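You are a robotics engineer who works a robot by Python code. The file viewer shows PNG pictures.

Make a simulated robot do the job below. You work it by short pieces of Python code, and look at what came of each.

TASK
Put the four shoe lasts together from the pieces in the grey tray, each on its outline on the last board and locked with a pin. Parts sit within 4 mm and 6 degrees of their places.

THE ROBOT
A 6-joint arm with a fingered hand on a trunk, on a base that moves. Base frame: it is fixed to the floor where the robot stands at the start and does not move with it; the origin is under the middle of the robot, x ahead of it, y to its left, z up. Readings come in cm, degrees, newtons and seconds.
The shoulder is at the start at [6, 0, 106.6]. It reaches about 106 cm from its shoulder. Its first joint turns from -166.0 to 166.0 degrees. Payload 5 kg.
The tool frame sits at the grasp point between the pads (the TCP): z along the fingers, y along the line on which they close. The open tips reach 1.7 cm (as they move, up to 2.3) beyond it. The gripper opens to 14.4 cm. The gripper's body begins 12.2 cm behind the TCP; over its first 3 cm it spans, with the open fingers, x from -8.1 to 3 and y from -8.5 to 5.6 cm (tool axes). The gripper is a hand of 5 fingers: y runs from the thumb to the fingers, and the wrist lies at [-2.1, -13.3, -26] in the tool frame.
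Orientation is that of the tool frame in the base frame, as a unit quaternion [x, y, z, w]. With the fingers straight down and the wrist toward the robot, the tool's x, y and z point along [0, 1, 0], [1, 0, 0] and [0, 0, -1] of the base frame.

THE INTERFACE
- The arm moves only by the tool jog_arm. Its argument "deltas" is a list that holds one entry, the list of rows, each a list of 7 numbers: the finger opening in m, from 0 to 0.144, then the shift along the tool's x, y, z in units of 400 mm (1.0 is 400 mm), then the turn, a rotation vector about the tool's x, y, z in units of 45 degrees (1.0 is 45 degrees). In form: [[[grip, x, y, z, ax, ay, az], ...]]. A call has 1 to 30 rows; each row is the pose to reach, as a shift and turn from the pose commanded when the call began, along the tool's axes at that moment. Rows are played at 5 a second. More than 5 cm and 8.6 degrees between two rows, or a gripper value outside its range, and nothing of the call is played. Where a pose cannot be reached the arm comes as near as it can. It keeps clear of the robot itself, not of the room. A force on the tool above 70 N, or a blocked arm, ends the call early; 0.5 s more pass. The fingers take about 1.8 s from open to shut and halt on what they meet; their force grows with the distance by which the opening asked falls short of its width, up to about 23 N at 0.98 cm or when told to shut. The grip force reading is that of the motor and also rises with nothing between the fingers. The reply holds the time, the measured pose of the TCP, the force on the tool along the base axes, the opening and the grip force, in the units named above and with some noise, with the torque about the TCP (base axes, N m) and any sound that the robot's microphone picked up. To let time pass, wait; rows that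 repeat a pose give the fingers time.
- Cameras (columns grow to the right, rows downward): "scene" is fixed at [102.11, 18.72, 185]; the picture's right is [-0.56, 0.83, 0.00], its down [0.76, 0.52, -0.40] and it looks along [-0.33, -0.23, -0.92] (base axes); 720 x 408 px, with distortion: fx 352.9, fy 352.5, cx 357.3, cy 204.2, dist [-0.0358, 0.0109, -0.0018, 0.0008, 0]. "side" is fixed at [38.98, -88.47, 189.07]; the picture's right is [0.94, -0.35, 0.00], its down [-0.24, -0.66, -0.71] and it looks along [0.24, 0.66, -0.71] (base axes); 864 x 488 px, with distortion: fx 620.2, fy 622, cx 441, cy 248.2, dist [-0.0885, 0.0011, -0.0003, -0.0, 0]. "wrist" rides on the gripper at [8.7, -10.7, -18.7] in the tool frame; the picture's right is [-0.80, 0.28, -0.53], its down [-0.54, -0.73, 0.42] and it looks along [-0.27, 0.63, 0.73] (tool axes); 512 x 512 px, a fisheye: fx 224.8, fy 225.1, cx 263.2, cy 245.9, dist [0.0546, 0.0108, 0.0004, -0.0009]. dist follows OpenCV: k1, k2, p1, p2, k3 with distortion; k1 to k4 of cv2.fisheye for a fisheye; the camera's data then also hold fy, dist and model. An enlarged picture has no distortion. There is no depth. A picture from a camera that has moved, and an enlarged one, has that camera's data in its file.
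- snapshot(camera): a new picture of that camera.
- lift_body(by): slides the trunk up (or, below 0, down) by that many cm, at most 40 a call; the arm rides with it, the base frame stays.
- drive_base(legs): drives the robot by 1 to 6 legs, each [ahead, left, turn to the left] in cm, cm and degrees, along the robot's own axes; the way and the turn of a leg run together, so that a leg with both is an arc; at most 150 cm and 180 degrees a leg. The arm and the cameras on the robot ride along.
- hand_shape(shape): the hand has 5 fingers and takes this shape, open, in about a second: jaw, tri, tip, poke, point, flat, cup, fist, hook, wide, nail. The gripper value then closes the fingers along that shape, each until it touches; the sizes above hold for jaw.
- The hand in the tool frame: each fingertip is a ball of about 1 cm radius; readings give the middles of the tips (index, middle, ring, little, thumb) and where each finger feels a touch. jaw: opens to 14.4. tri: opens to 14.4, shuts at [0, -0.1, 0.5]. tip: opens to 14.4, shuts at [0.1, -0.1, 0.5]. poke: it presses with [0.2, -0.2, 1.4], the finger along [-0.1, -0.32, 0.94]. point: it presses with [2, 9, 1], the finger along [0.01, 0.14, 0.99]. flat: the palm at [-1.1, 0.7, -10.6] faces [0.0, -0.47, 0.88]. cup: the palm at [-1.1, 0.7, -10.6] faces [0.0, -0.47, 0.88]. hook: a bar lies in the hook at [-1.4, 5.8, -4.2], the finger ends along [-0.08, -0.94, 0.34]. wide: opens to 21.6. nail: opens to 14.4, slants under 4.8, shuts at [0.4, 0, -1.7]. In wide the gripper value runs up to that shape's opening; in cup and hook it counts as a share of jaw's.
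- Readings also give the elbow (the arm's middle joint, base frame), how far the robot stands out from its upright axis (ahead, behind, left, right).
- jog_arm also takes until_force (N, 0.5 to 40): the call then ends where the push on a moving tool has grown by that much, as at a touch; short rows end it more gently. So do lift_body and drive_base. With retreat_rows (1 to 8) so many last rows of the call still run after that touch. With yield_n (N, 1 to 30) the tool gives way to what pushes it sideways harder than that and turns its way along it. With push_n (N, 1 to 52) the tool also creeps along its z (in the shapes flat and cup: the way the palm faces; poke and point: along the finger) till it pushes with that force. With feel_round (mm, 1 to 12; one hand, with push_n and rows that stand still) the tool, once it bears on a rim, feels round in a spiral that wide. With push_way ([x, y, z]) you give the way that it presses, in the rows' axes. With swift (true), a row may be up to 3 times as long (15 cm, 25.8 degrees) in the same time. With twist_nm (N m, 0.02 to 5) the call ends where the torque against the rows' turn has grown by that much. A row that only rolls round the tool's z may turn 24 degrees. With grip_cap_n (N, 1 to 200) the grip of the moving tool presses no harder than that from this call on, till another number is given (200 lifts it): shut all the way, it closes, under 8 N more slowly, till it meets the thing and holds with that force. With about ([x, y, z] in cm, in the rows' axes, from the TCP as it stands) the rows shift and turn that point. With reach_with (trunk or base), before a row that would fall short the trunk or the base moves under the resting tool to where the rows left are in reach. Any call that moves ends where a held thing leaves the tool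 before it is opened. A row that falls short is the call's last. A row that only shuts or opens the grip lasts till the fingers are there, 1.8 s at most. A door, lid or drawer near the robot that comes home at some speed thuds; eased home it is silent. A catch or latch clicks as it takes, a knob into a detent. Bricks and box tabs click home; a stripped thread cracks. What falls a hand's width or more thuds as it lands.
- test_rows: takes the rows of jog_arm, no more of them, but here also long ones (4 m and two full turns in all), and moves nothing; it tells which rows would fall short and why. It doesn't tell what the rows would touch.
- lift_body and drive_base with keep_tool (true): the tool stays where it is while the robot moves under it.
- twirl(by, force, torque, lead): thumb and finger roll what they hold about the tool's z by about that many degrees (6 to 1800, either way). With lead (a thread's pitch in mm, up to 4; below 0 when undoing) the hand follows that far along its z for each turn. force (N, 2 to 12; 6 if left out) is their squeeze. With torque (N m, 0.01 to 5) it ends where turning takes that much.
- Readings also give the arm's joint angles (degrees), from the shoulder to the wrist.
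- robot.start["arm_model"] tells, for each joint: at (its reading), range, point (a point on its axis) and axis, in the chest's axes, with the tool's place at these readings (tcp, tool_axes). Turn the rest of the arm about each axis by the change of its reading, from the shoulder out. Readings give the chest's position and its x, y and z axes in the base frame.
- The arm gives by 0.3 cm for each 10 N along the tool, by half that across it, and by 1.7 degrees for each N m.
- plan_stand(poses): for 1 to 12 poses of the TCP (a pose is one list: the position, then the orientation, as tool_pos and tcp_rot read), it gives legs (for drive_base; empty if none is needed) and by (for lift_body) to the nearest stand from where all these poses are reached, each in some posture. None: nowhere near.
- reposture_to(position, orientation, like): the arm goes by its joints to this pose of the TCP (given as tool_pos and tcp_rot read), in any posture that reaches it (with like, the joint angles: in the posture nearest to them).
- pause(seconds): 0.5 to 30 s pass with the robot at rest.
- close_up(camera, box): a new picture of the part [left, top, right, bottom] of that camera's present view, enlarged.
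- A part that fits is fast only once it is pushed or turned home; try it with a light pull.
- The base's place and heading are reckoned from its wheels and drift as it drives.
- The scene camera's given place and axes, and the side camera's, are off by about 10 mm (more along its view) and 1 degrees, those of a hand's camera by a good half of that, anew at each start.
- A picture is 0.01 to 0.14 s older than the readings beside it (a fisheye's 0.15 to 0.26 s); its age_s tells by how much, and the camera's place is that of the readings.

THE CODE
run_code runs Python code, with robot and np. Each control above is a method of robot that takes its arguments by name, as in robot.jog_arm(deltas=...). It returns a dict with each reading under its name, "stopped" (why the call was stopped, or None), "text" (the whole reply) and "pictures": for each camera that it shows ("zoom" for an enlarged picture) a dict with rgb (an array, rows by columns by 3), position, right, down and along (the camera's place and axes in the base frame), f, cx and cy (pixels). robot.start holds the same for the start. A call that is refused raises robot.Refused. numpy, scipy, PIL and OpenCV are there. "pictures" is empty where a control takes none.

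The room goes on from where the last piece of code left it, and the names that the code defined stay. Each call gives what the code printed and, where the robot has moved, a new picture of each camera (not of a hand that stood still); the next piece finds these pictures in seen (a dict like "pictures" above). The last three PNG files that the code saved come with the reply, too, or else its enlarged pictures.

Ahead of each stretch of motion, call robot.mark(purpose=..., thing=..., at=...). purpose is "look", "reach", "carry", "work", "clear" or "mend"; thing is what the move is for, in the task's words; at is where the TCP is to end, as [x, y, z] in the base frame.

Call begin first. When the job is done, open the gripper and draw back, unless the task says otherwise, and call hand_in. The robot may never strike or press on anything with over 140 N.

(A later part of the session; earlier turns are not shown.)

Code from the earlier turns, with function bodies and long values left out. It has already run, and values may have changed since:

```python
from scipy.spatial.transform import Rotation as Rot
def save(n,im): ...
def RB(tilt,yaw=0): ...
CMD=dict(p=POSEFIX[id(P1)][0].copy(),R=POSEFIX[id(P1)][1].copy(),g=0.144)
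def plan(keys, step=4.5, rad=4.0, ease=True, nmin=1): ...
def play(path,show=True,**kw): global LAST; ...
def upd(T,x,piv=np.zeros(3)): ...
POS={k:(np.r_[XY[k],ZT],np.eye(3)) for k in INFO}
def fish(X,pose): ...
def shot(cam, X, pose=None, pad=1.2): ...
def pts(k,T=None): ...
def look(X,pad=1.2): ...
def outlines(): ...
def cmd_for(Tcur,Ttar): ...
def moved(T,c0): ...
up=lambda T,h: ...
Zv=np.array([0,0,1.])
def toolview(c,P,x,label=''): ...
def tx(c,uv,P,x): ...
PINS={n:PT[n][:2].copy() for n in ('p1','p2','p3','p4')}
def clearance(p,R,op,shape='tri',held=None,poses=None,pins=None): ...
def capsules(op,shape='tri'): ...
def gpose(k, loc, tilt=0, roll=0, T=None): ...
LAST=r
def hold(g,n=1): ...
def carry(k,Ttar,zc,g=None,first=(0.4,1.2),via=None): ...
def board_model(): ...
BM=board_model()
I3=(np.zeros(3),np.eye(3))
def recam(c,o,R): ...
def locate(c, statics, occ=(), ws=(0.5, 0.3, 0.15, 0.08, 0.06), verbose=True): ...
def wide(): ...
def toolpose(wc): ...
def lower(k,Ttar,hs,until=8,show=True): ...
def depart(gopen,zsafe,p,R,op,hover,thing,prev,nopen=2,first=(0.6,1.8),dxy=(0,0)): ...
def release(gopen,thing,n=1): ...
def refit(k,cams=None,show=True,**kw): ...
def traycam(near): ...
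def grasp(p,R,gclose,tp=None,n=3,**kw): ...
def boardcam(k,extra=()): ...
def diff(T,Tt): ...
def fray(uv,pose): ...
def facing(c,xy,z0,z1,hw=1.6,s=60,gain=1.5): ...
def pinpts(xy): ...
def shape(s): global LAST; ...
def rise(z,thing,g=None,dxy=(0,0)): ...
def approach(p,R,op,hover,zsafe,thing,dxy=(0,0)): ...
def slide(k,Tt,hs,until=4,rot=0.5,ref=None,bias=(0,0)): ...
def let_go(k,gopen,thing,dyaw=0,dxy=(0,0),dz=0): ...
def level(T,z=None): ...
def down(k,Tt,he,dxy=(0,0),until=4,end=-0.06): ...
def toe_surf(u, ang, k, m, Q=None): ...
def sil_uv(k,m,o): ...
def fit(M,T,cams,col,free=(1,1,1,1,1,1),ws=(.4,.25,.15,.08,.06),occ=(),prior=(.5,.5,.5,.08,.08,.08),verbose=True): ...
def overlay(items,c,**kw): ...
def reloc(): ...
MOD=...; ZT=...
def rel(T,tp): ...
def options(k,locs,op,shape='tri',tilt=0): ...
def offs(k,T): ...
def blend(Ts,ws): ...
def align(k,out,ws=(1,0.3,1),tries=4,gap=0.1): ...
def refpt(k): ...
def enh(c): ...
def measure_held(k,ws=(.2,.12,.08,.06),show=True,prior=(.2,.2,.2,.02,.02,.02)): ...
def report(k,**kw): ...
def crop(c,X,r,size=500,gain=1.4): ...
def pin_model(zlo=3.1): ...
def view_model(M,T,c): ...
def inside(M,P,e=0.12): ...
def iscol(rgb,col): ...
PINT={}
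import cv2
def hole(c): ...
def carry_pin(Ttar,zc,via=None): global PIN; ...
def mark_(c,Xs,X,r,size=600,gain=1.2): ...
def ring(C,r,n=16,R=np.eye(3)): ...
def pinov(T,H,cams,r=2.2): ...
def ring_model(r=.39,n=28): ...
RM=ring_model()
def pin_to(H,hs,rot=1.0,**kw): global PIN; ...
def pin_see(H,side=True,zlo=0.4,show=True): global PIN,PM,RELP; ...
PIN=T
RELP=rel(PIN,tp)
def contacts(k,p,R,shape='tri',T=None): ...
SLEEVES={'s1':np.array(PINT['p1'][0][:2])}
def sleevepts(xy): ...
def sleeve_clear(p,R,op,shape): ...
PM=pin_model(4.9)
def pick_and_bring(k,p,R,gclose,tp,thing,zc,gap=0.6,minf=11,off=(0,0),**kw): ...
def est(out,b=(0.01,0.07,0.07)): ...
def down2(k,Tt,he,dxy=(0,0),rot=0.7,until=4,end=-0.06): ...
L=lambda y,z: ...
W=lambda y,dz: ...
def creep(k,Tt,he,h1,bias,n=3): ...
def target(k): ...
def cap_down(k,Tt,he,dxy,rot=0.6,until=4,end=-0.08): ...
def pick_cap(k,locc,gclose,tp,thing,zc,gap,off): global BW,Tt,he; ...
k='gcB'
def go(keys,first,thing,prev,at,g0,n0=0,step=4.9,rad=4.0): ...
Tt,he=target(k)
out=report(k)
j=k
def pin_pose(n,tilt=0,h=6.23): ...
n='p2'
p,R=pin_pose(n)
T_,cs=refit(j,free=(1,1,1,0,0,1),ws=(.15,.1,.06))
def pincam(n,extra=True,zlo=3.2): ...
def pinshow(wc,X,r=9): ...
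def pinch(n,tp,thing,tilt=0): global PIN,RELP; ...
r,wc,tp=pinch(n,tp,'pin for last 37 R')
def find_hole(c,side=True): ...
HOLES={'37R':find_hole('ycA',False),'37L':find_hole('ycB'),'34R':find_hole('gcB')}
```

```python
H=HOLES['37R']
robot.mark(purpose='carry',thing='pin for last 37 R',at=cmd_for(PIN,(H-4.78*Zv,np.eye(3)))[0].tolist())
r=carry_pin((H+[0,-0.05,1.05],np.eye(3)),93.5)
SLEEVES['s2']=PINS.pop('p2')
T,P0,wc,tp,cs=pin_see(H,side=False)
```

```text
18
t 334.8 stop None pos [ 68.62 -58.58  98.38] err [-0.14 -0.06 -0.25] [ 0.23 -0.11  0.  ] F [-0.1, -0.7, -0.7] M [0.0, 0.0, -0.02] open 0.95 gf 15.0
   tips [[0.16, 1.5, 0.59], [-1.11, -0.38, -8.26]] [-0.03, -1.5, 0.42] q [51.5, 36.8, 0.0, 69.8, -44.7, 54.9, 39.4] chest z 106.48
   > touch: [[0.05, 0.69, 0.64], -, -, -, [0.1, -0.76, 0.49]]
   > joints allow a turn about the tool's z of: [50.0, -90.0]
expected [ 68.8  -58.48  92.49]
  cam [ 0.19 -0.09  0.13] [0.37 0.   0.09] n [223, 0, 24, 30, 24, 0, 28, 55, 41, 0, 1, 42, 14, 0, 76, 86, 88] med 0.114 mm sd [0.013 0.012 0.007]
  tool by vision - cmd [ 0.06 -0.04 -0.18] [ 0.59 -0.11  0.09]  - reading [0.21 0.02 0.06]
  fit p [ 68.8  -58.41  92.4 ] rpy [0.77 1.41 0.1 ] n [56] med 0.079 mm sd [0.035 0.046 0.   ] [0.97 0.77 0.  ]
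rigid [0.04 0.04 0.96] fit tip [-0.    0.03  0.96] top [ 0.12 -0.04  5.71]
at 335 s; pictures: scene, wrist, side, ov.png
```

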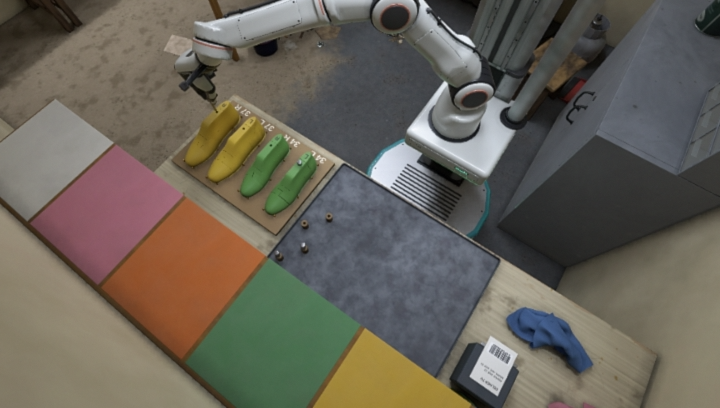

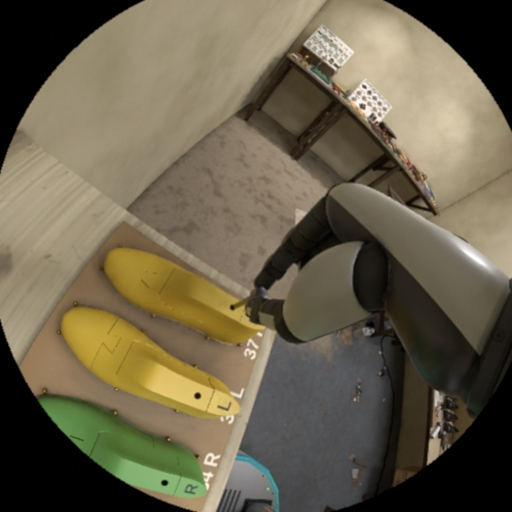

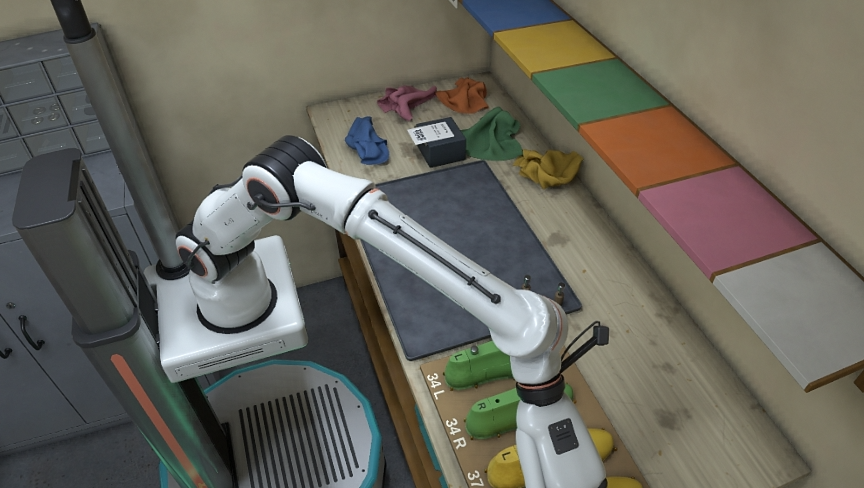

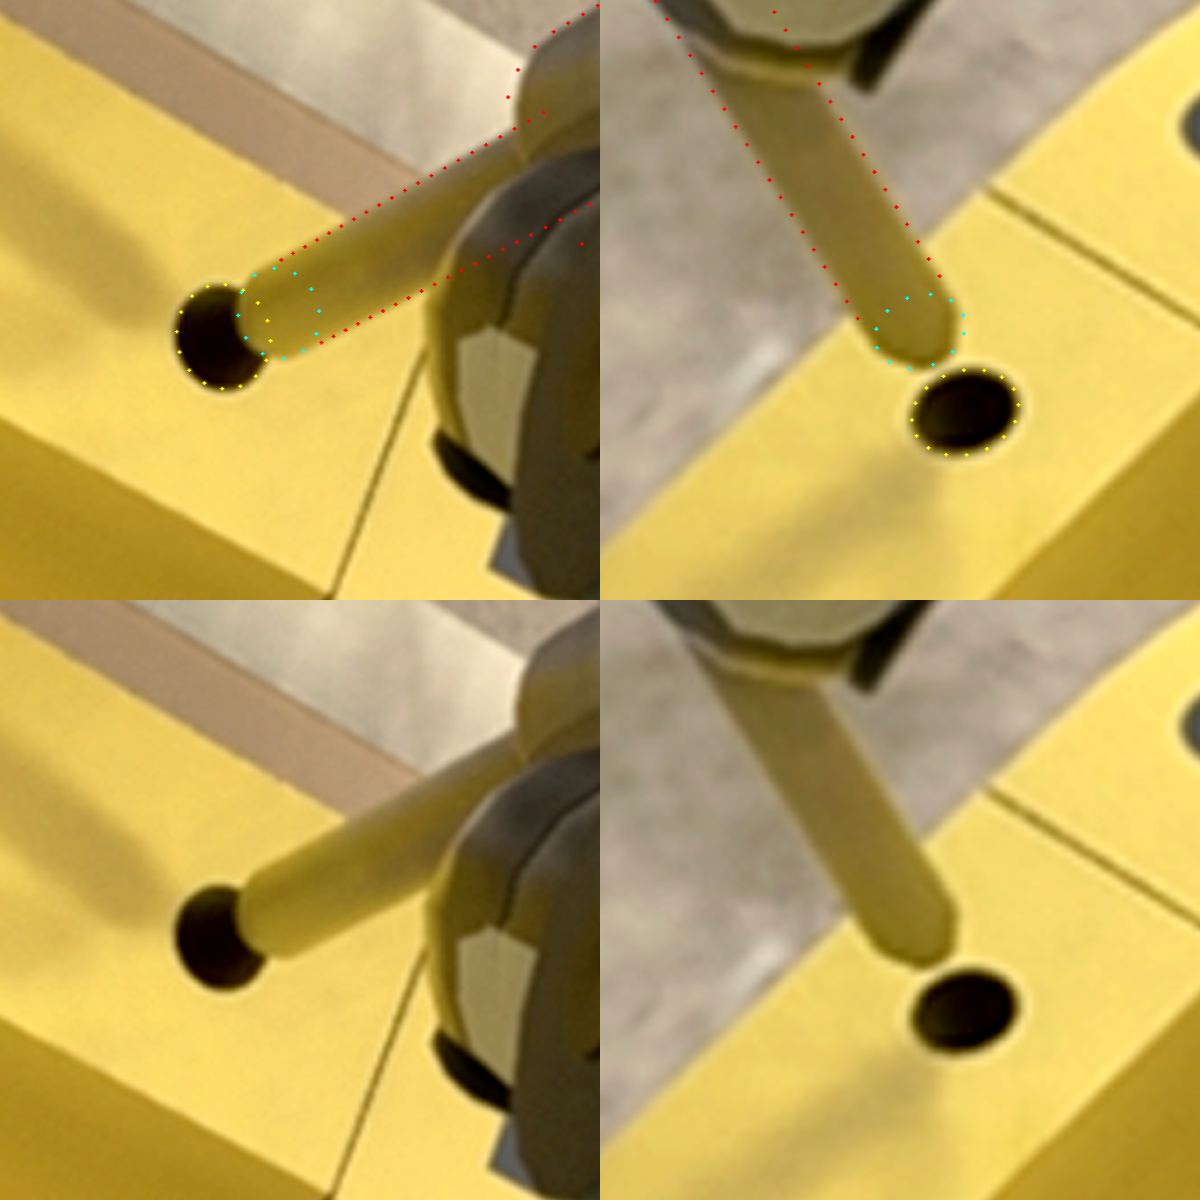

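```python
T2=fit(PM,T,[wc,cs[0]],'p',free=(1,1,0,1,1,0),ws=(.1,.06),prior=(.1,.1,.1,.015,.015,.015)); print((T2[0]-H).round(2),(T2[0]+4.75*T2[1][:,2]-H).round(2))
PIN=(T2[0]+[0.01,0.035,-0.04],T2[1]); RELP=rel(PIN,tp)
r=pin_to(H+[0.0,-0.04,0],[0.65,0.35,0.22,0.22],rot=0.75)
T,P0,wc,tp,cs=pin_see(H,side=False)
```

```text
fit p [ 68.81 -58.4   92.4 ] rpy [0.89 1.14 0.1 ] n [58, 58] med 0.148 mm sd [0.011 0.017 0.   ] [0.4  0.27 0.  ]
[0.01 0.03 0.96] [ 0.11 -0.04  5.71]
t 336.3 stop None pos [ 68.47 -58.69  97.76] err [-0.18 -0.13 -0.17] [-0.02  0.17 -0.  ] F [-0.8, 0.5, -1.1] M [-0.02, -0.01, -0.04] open 0.95 gf 14.4
   tips [[0.16, 1.5, 0.59], [-1.11, -0.38, -8.26]] [-0.03, -1.5, 0.42] q [51.5, 36.2, 0.0, 72.2, -45.5, 52.1, 42.2] chest z 106.48
   > touch: [[0.05, 0.76, 0.66], -, -, -, [0.07, -0.67, 0.51]]
   > joints allow a turn about the tool's z of: [50.0, -100.0]
  cam [ 0.14 -0.   -0.09] [ 0.09 -0.05 -0.06] n [213, 0, 23, 31, 21, 0, 30, 57, 39, 0, 2, 43, 12, 0, 76, 86, 86] med 0.108 mm sd [0.013 0.012 0.006]
  tool by vision - cmd [-0.03 -0.1  -0.28] [ 0.06  0.12 -0.06]  - reading [ 0.15  0.03 -0.12]
  fit p [ 68.64 -58.64  91.56] rpy [-0.33  0.74 -0.07] n [55] med 0.07 mm sd [0.031 0.041 0.   ] [0.83 0.66 0.  ]
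rigid [-0.12 -0.15  0.12] fit tip [-0.16 -0.21  0.12] top [-0.1  -0.18  4.87]
at 336 s; pictures: scene, wrist, side, ov.png
```

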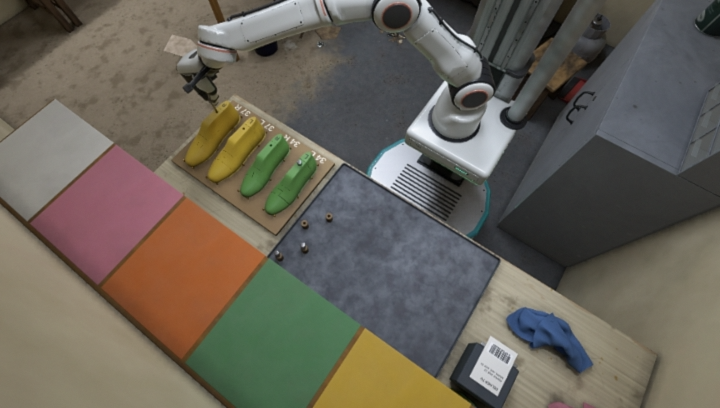

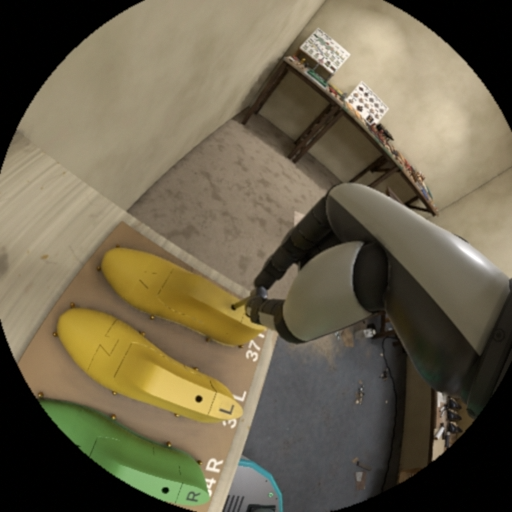

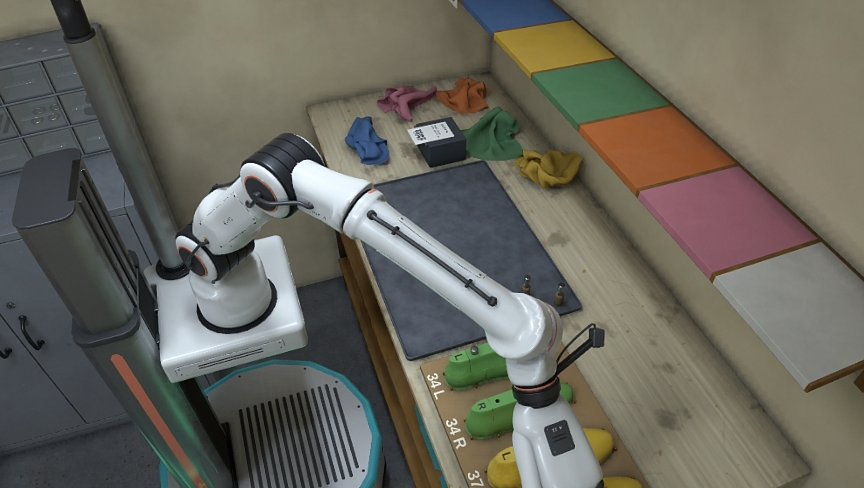

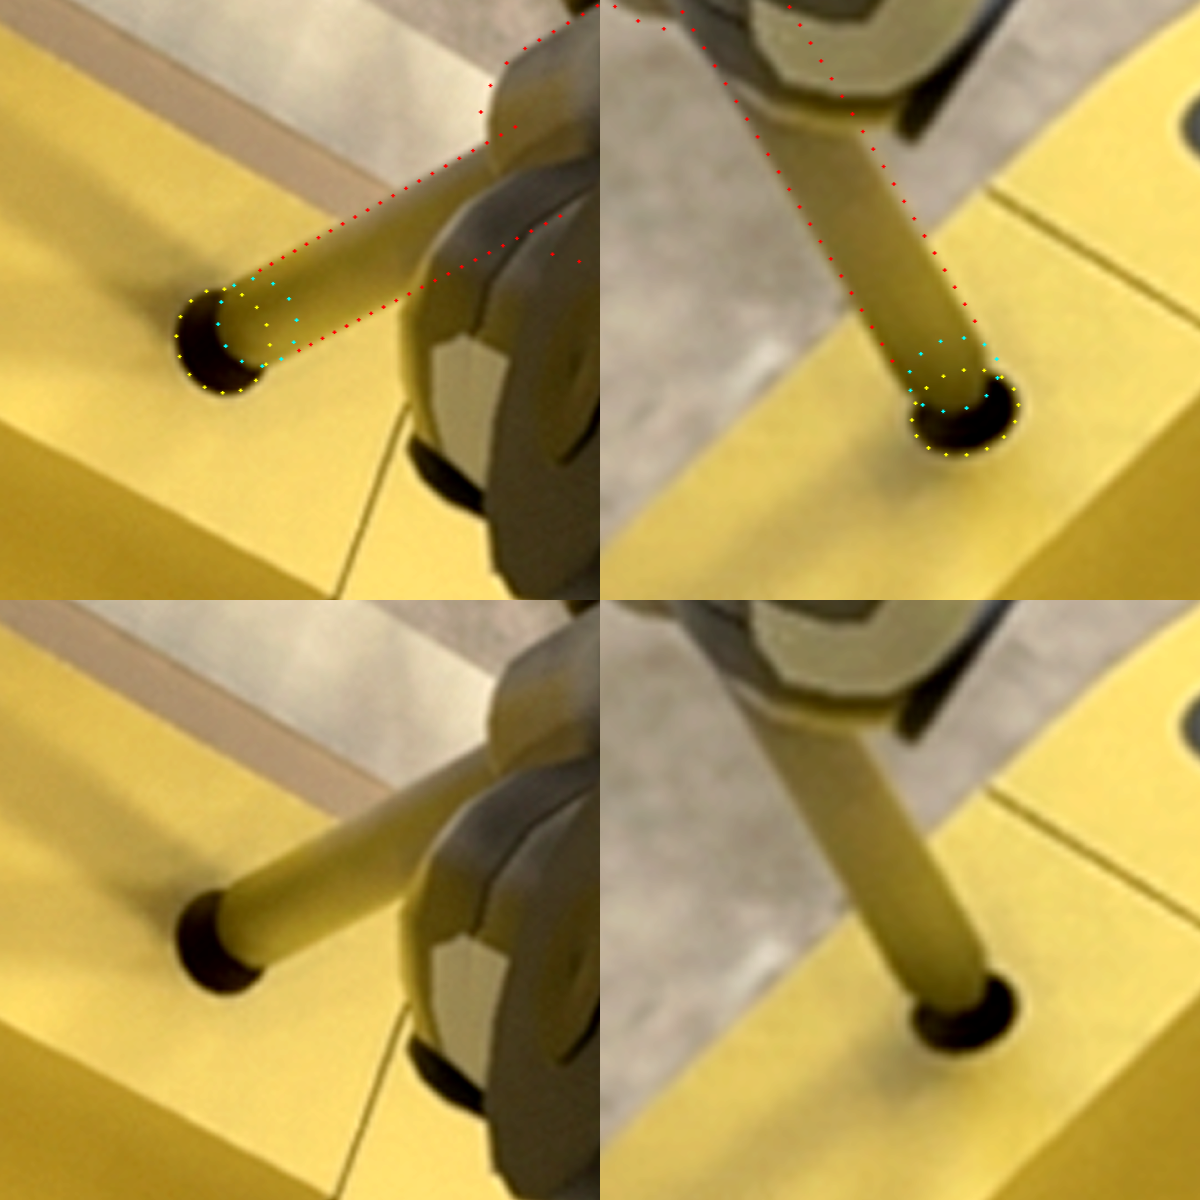

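```python
PIN=P0
r=pin_to(H+[0.0,-0.015,0],[0.12,0.1,0.1],rot=0)
T,P0,wc,tp,cs=pin_see(H,side=False)
```

```text
t 337.0 stop None pos [ 68.44 -58.46  97.7 ] err [-0.33 -0.04 -0.21] [ 0.09  0.17 -0.  ] F [0.5, 0.1, 0.2] M [0.04, 0.0, -0.04] open 0.96 gf 15.5
   tips [[0.13, 1.47, 0.61], [-1.11, -0.38, -8.26]] [0.08, -1.52, 0.47] q [51.4, 36.1, 0.0, 72.3, -45.5, 52.2, 42.3] chest z 106.48
   > touch: [[0.12, 0.79, 0.65], -, -, -, [0.13, -0.74, 0.43]]
   > joints allow a turn about the tool's z of: [50.0, -100.0]
  cam [0.29 0.06 0.08] [-0.04 -0.05 -0.05] n [209, 0, 23, 30, 17, 0, 31, 56, 40, 0, 1, 43, 12, 0, 78, 84, 81] med 0.109 mm sd [0.013 0.012 0.007]
  tool by vision - cmd [-0.04  0.02 -0.13] [ 0.05  0.11 -0.05]  - reading [0.29 0.06 0.08]
  fit p [ 68.79 -58.38  91.69] rpy [-0.08  0.74 -0.06] n [58] med 0.104 mm sd [0.032 0.043 0.   ] [0.88 0.68 0.  ]
rigid [-0.01  0.1   0.25] fit tip [-0.02  0.05  0.25] top [0.04 0.06 5.  ]
at 337 s; pictures: scene, wrist, side, ov.png
```

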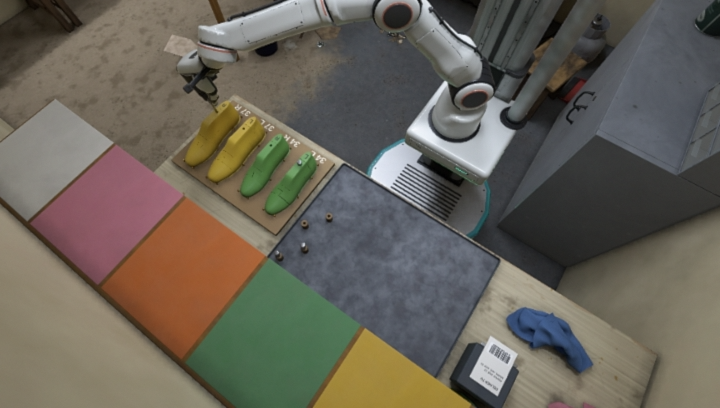

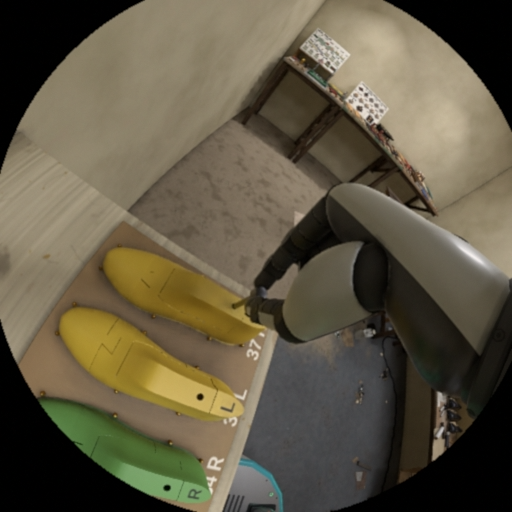

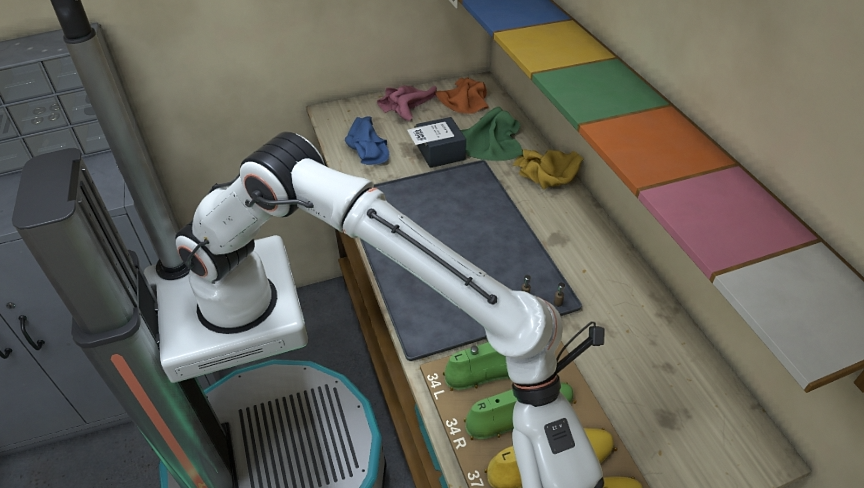

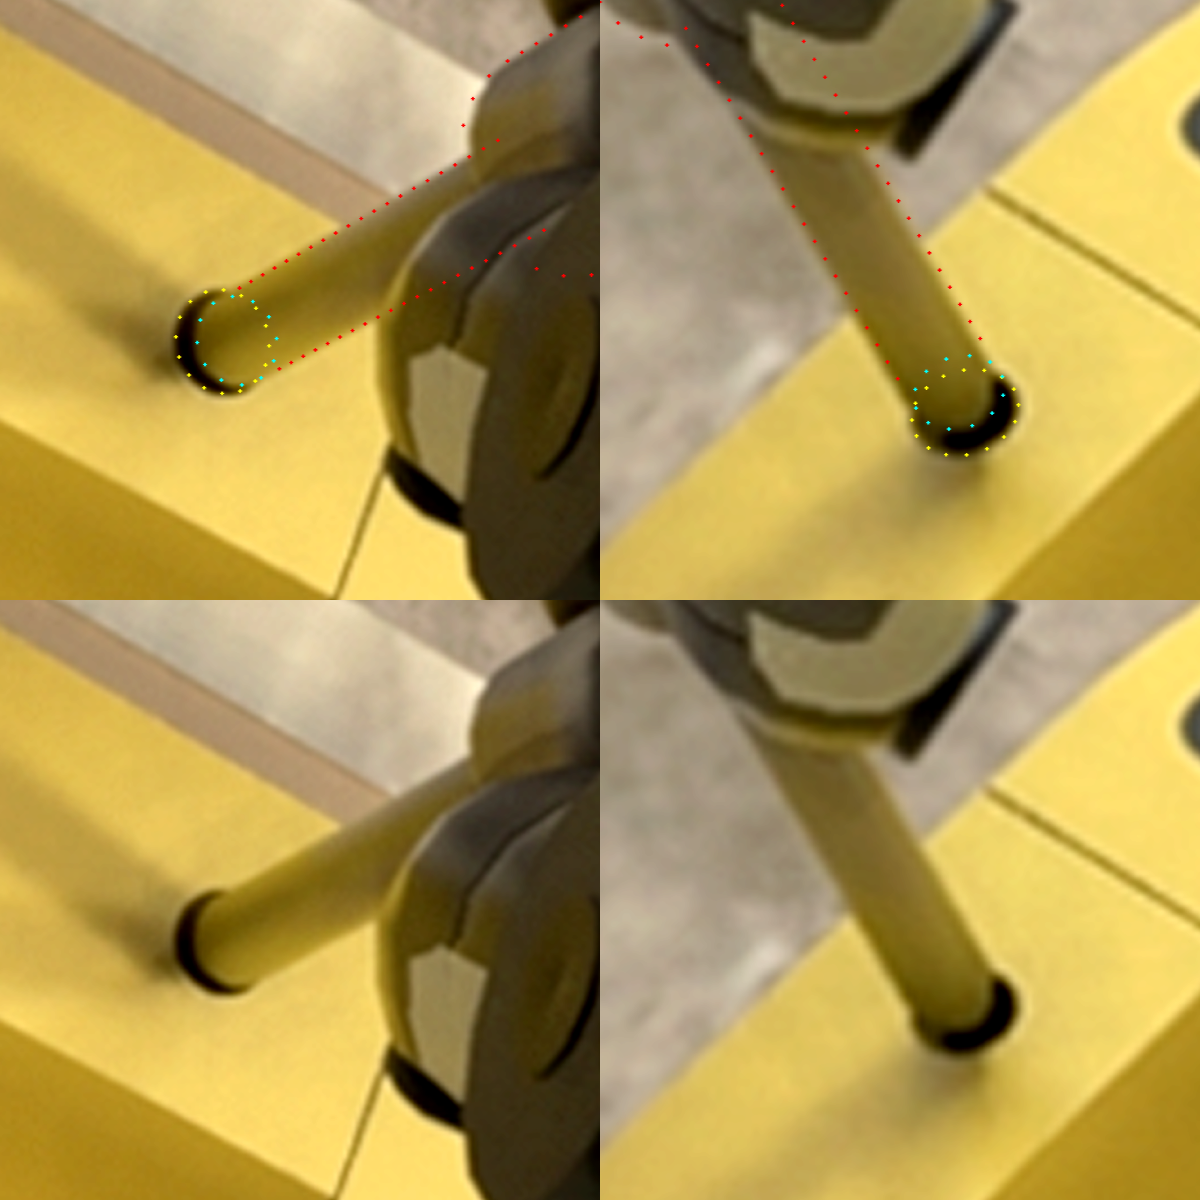

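```python
PIN=blend([P0,T],(1,1)); RELP=rel(PIN,tp)
def pin_in(H,Hc,thing,end=-4.98):
    robot.mark(purpose='work',thing=thing,at=cmd_for(PIN,(H-4.78*Zv,PIN[1]))[0].tolist())
    r=pin_to(Hc,[0.08,-0.15,-0.45]+list(np.arange(-0.9,-4.3,-0.48))+[-4.5,-4.7,-4.85,end,end],rot=0,until_force=4)
    wc,tp=boardcam(None); P0=(tp[0]+tp[1]@RELP[0],tp[1]@RELP[1]); print('rigid',(P0[0]-H).round(2))
    X=H+1.0*Zv; cs=[shot('scene',[X],pad=3.5)]; Tp=(H-4.78*Zv,np.eye(3))
    save('ov',np.hstack([mark_(c,[(Tp[0]+view_model(pin_model(4.9),Tp,c)['P'],(255,0,0))],X,3.0) for c in [wc]+cs]))
    return r
r=pin_in(H,H+[0.01,0.0,0],'pin for last 37 R')
```

```text
t 340.4 stop None pos [ 68.58 -58.5   92.72] err [-0.21 -0.01  0.05] [0.09 0.05 0.  ] F [0.9, -1.1, 2.3] M [-0.01, 0.01, 0.01] open 1.02 gf 15.4
   tips [[0.25, 1.42, 0.59], [-1.11, -0.38, -8.26]] [0.08, -1.52, 0.47] q [51.4, 38.6, 0.0, 75.5, -47.4, 46.4, 48.8] chest z 106.48
   > touch: [[0.09, 0.77, 0.58], -, -, -, [0.16, -0.88, 0.54]]
   > joints allow a turn about the tool's z of: [50.0, -30.0]
  cam [0.21 0.09 0.02] [-0.15 -0.04 -0.07] n [181, 0, 14, 31, 7, 0, 23, 63, 39, 0, 4, 42, 12, 0, 48, 86, 54] med 0.121 mm sd [0.011 0.01  0.006]
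  tool by vision - cmd [-0.01  0.05  0.09] [-0.06  0.01 -0.07]  - reading [0.21 0.05 0.04]
rigid [ 0.05  0.02 -4.76]
at 340 s; pictures: scene, wrist, side, ov.png
```

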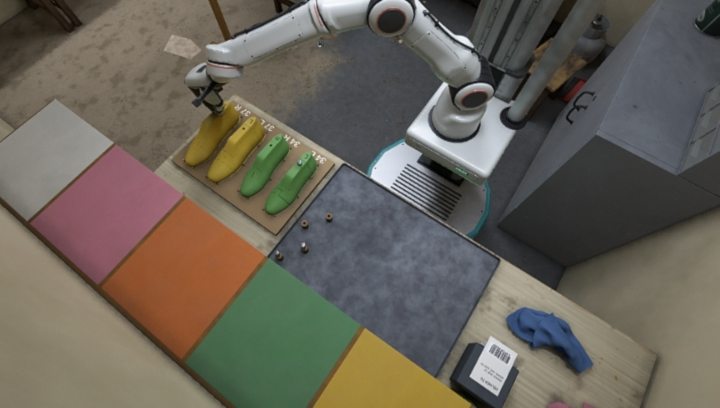

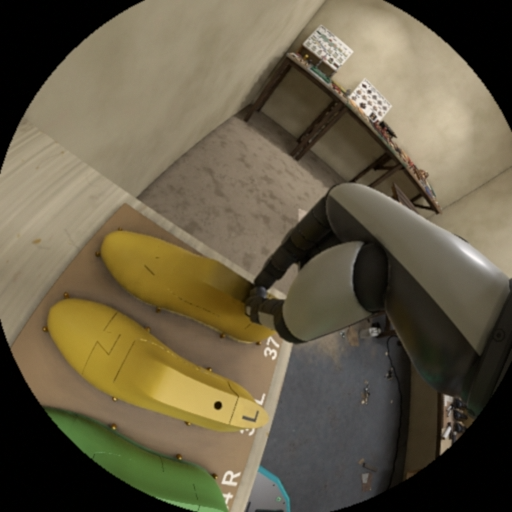

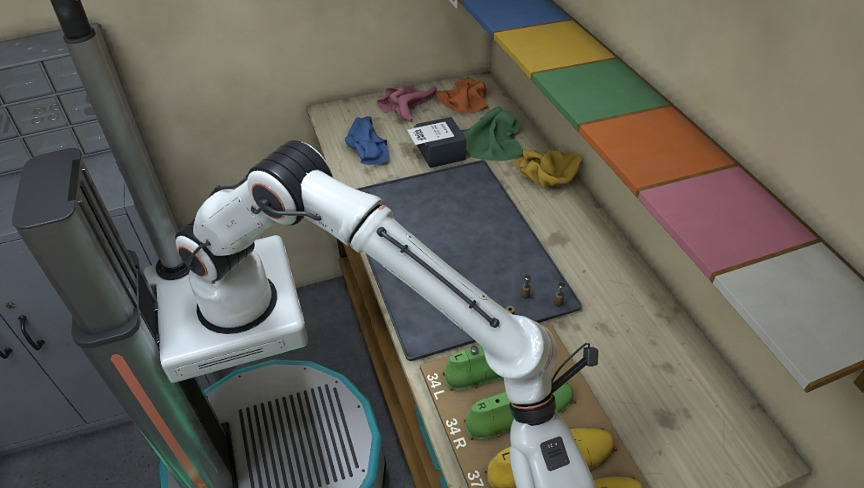

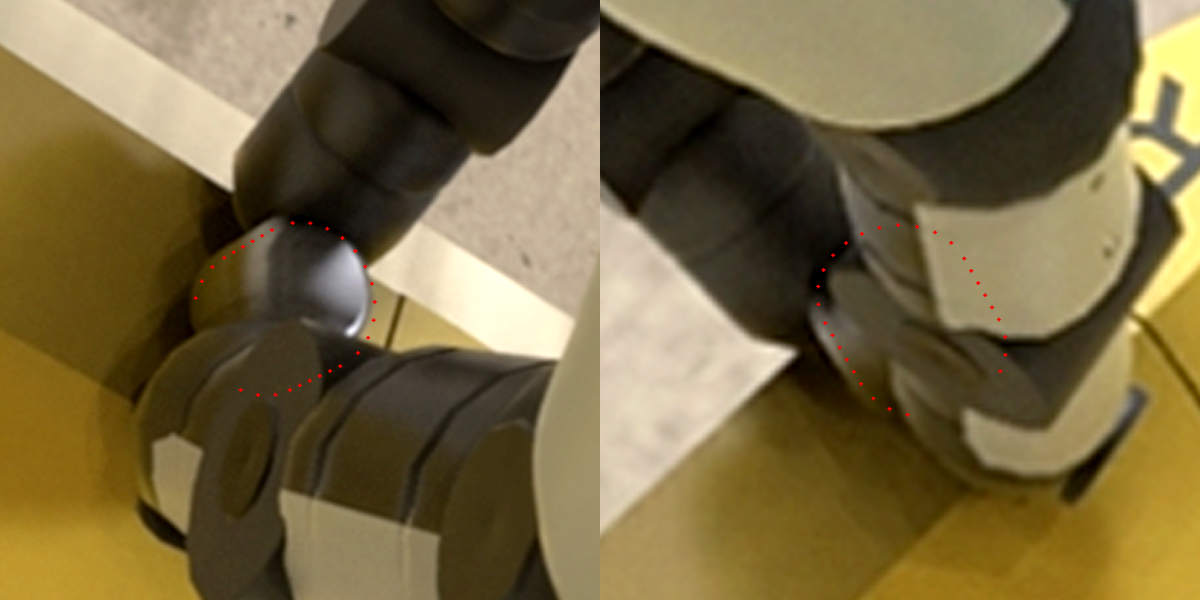

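```python
def next_pin(n,thing,prev,zs,tilt=0):
    p,R=pin_pose(n,tilt,h=6.13); a=CMD['p'].copy()
    r=release(0.026,prev)
    mid=a+(p-a)*0.55
    r=go([(np.r_[a[:2],zs],CMD['R'],0.026),(np.r_[mid[:2],zs-0.6],R,0.026),(np.r_[p[:2],93.3],R,0.026),(p+2.7*Zv,R,0.026)],(0.6,1.8),('reach',thing),('clear',prev),p,0.026,rad=3.0)
    wc,tp=pincam(n)
    return r,wc,tp
def pin_check(H,side=True):
    X=H+0.7*Zv; cs=[shot('scene',[X],pad=3.5)]+([shot('side',[X],pad=3.5)] if side else []); Tp=(H-4.78*Zv,np.eye(3))
    return [mark_(c,[(Tp[0]+view_model(pin_model(4.9),Tp,c)['P'],(255,0,0))],X,3.0) for c in cs]
n='p3'; r,wc,tp=next_pin(n,'pin for last 37 L','pin for last 37 R',96.4)
save('ov',np.hstack([cv2.resize(pinshow(wc,np.array([87,-11,87.]),10),(600,600),interpolation=cv2.INTER_AREA)]+pin_check(H,False)))
```

```text
16
t 346.4 stop None pos [87.25 -9.42 91.46] err [-0.11 -0.   -0.07] [-0.11 -0.11 -0.34] F [0.3, 0.6, 0.6] M [-0.01, -0.02, 0.02] open 2.69 gf 0.1
   tips [[0.01, 2.28, 0.58], [-1.2, -0.69, -6.68]] [-0.05, -2.49, 0.49] q [1.4, 30.7, 0.0, 89.9, -63.2, 76.7, 87.2] chest z 106.65
   > joints allow a turn about the tool's z of: [80.0, -60.0]
  cam [ 0.04 -0.17 -0.02] [ 0.35 -0.    0.04] n [32, 39, 0, 28] med 0.061 mm sd [0.049 0.082 0.051]
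  cam [ 0.1   0.   -0.09] [-0.18  0.12 -0.27] n [32, 39, 0, 28, 88, 0, 0, 0, 0, 0, 0, 0, 0] med 0.202 mm sd [0.023 0.015 0.028]
  tool by vision - cmd [-0.05 -0.08 -0.2 ] [ 0.06  0.   -0.58]  - reading [ 0.06 -0.07 -0.13]
at 346 s; pictures: scene, wrist, side, ov.png
```

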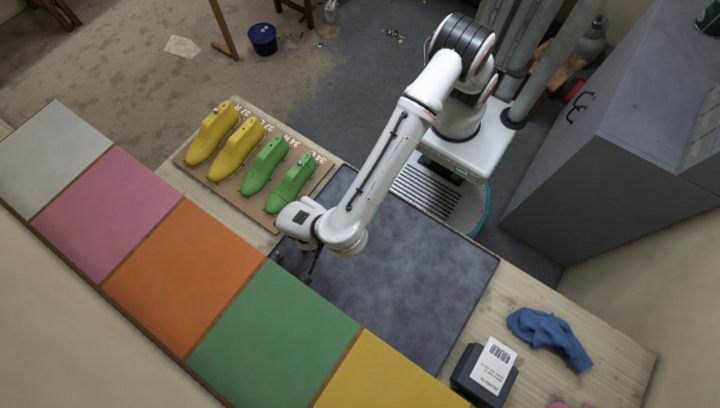

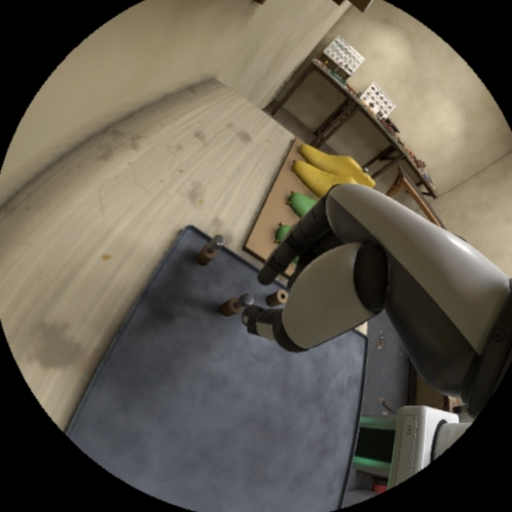

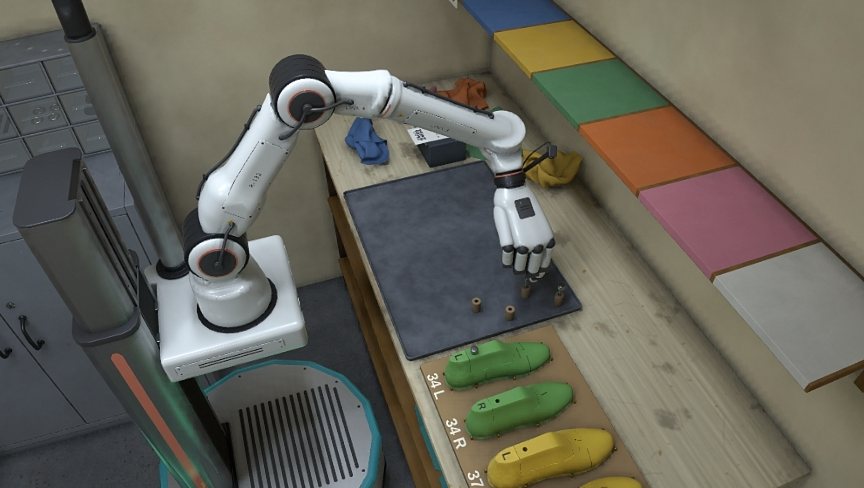

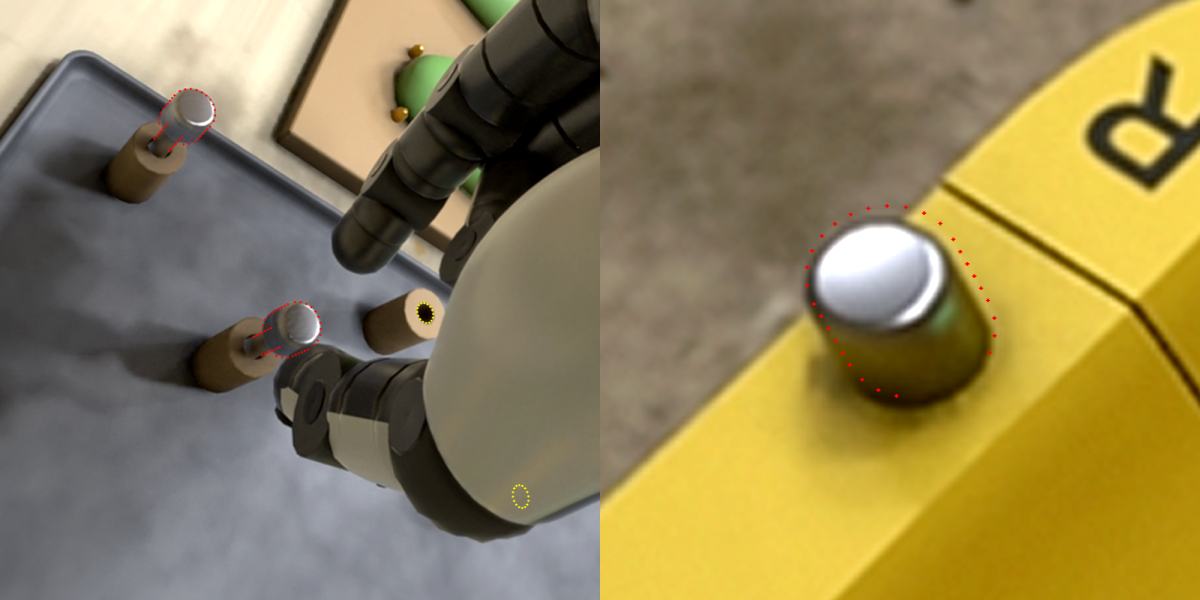

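```python
def carry_pin2(Ttar,zc,thing,H,z1=90.8,frac=0.4):
    global PIN
    g=CMD['g']; c0=(CMD['p'].copy(),CMD['R'].copy()); p,R=cmd_for(PIN,Ttar); dz=CMD['p'][2]-PIN[0][2]; mid=c0[0]+(p-c0[0])*frac
    r=go([(np.r_[c0[0][:2],z1+dz],c0[1],g),(np.r_[mid[:2],zc+dz],R,g),(np.r_[p[:2],max(zc+dz,p[2]+.5)],R,g),(p,R,g)],(0.4,1.1,2.0,3.1,4.4),('carry',thing),('carry',thing),cmd_for(PIN,(H-4.78*Zv,np.eye(3)))[0],g,rad=3.0)
    PIN=moved(PIN,c0); return r
r,wc,tp=pinch(n,(tp[0]+[0,0.02,0.1],tp[1]),'pin for last 37 L')
H=HOLES['37L']
if r['grasp_force']>10 and not r['stopped'] and 0.7<r['opening']<1.2:
    r=carry_pin2((H+[0,-0.05,1.0],np.eye(3)),93.5,'pin for last 37 L',H)
    SLEEVES['s3']=PINS.pop('p3')
    T,P0,wc,tp,cs=pin_see(H,side=True)
```

```text
t 349.1 stop None pos [87.24 -9.42 88.74] err [-0.12 -0.   -0.09] [-0.23 -0.11 -0.34] F [-1.7, -0.3, -0.2] M [-0.02, -0.02, -0.03] open 1.1 gf 14.8
   tips [[0.18, 1.23, 0.58], [-1.19, -0.48, -8.1]] [-0.05, -1.65, 0.43] q [1.4, 32.6, 0.0, 90.9, -63.3, 74.1, 90.3] chest z 106.64
   > mean force: [-0.09, -0.25, 0.04]
   > touch: [[0.19, 0.54, 0.57], -, -, -, [0.13, -0.86, 0.35]]
   > joints allow a turn about the tool's z of: [90.0, -60.0]
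  cam [-0.05 -1.04  0.55] [ 2.54 -0.21  0.05] n [24, 38, 21, 0] med 0.077 mm sd [0.047 0.119 0.072]
  cam [ 0.04 -0.11  0.01] [ 0.21  0.06 -0.1 ] n [24, 38, 21, 0, 22, 0, 0, 0, 0, 0, 0, 0, 0] med 0.125 mm sd [0.025 0.02  0.025]
  tool by vision - cmd [-0.08 -0.23 -0.03] [ 2.53 -0.27 -0.4 ]  - reading [ 0.04 -0.23  0.06]
[ 0.09 -0.    6.11]
17
t 353.6 stop None pos [ 68.38 -47.2   98.41] err [-0.27 -0.1  -0.18] [-0.11 -0.11 -0.11] F [0.2, -0.2, 0.4] M [0.0, 0.0, 0.0] open 0.97 gf 7.3
   tips [[0.15, 1.3, 0.61], [-1.25, -0.26, -8.41]] [0.04, -1.84, 0.42] q [44.2, 22.2, 0.0, 92.0, -51.4, 51.8, 54.7] chest z 106.62
   > touch: [[0.17, 0.61, 0.56], -, -, -, [0.19, -0.81, 0.41]]
   > joints allow a turn about the tool's z of: [80.0, -30.0]
  cam [ 0.21 -0.03  0.11] [ 0.07 -0.12 -0.09] n [327, 27, 29, 17, 21, 68, 35, 53, 24, 43, 11, 37, 14, 76, 89, 72, 61] med 0.121 mm sd [0.011 0.01  0.005]
  tool by vision - cmd [-0.04 -0.09 -0.1 ] [-0.04 -0.23 -0.2 ]  - reading [0.23 0.01 0.08]
  fit p [ 68.79 -46.79  92.38] rpy [1.72 0.07 0.19] n [56, 19] med 0.097 mm sd [0.041 0.053 0.   ] [1.2  0.94 0.  ]
rigid [ 0.04 -0.18  0.92] fit tip [0.1  0.22 0.92] top [0.11 0.07 5.67]
at 354 s; pictures: scene, wrist, side, ov.png
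```

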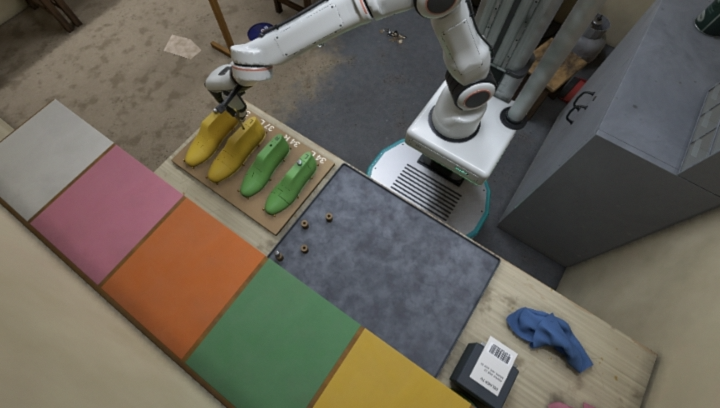

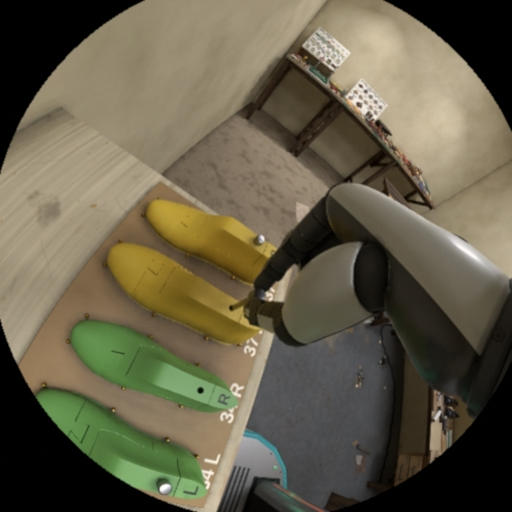

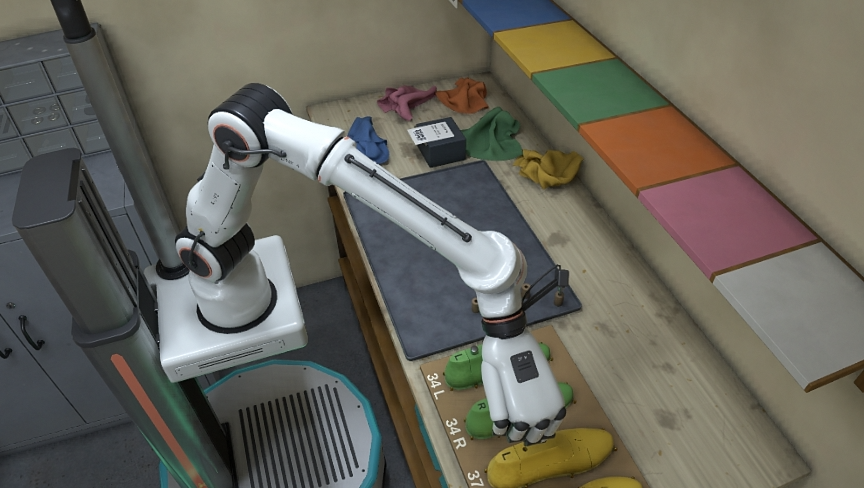

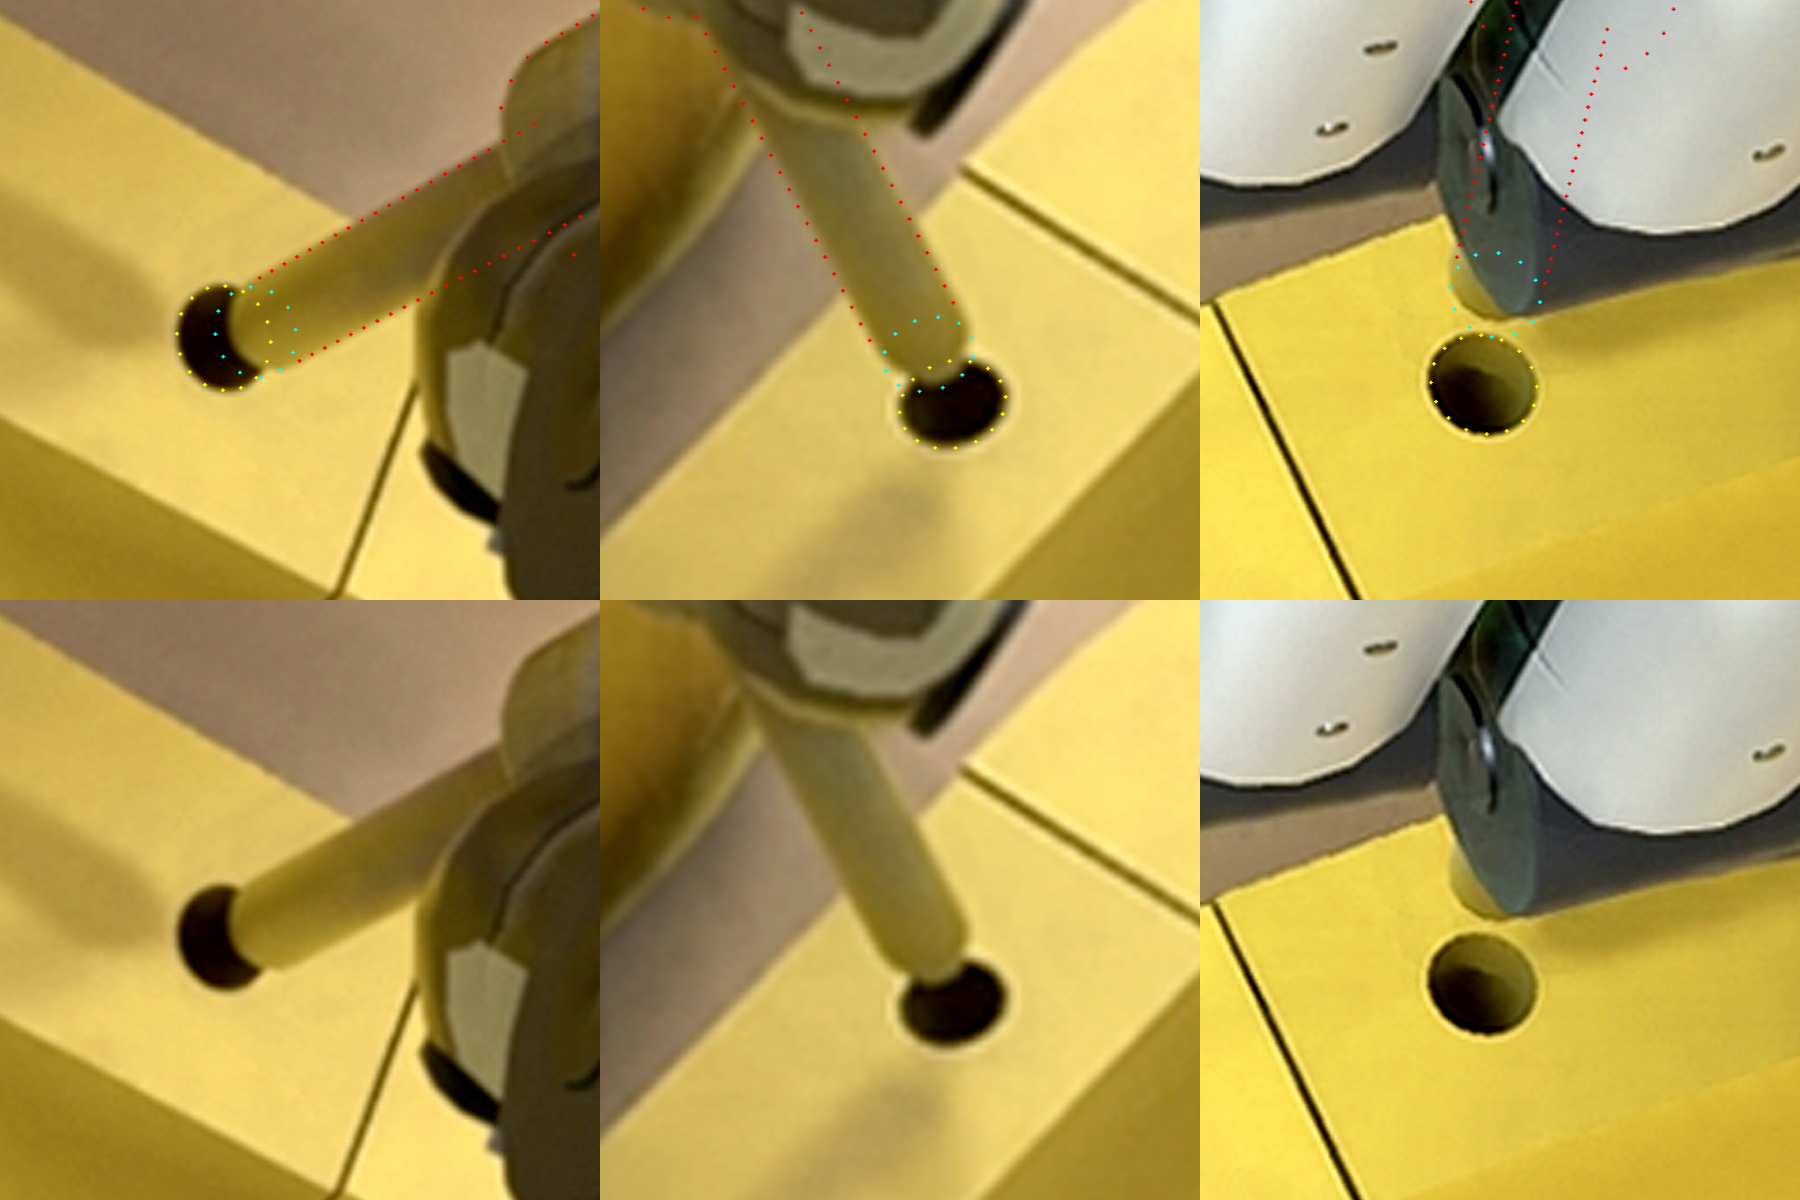

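```python
T2=fit(PM,(T[0]+[0,0,0.03],T[1]),[wc,cs[0]],'p',free=(1,1,0,1,1,0),ws=(.1,.06),prior=(.1,.1,.1,.015,.015,.015)); print((T2[0]-H).round(2),(T2[0]+4.75*T2[1][:,2]-H).round(2))
PIN=blend([T2,(T[0]+[-0.02,-0.03,0.03],T[1])],(1,1)); RELP=rel(PIN,tp)
r=pin_to(H+[0.0,-0.02,0],[0.65,0.35,0.22,0.22],rot=0.6)
T,P0,wc,tp,cs=pin_see(H,side=True)
```

```text
fit p [ 68.69 -46.94  92.41] rpy [-0.4   1.21  0.17] n [54, 58] med 0.17 mm sd [0.013 0.021 0.   ] [0.49 0.32 0.  ]
[-0.    0.07  0.95] [0.1 0.1 5.7]
t 354.5 stop None pos [ 68.33 -47.14  97.79] err [-0.24  0.06 -0.07] [0.05 0.04 0.  ] F [0.8, -0.1, 0.5] M [-0.02, -0.03, 0.0] open 0.84 gf 8.1
   tips [[0.15, 1.3, 0.61], [-1.25, -0.26, -8.41]] [0.04, -1.84, 0.42] q [44.3, 22.4, 0.0, 93.0, -52.1, 50.3, 56.4] chest z 106.62
   > touch: [[0.16, 0.61, 0.61], -, -, -, [0.23, -0.95, 0.52]]
   > joints allow a turn about the tool's z of: [80.0, -30.0]
  cam [ 0.24 -0.04  0.03] [-0.09 -0.09 -0.16] n [326, 30, 29, 18, 21, 67, 32, 51, 25, 43, 11, 38, 14, 77, 88, 72, 64] med 0.126 mm sd [0.011 0.01  0.005]
  tool by vision - cmd [ 0.    0.02 -0.03] [-0.04 -0.05 -0.16]  - reading [ 0.24 -0.04  0.04]
  fit p [ 68.75 -46.86  91.75] rpy [0.52 0.1  0.23] n [53, 20] med 0.093 mm sd [0.031 0.04  0.   ] [0.86 0.69 0.  ]
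rigid [0.02 0.09 0.29] fit tip [0.06 0.15 0.29] top [0.07 0.11 5.04]
at 355 s; pictures: scene, wrist, side, ov.png
```

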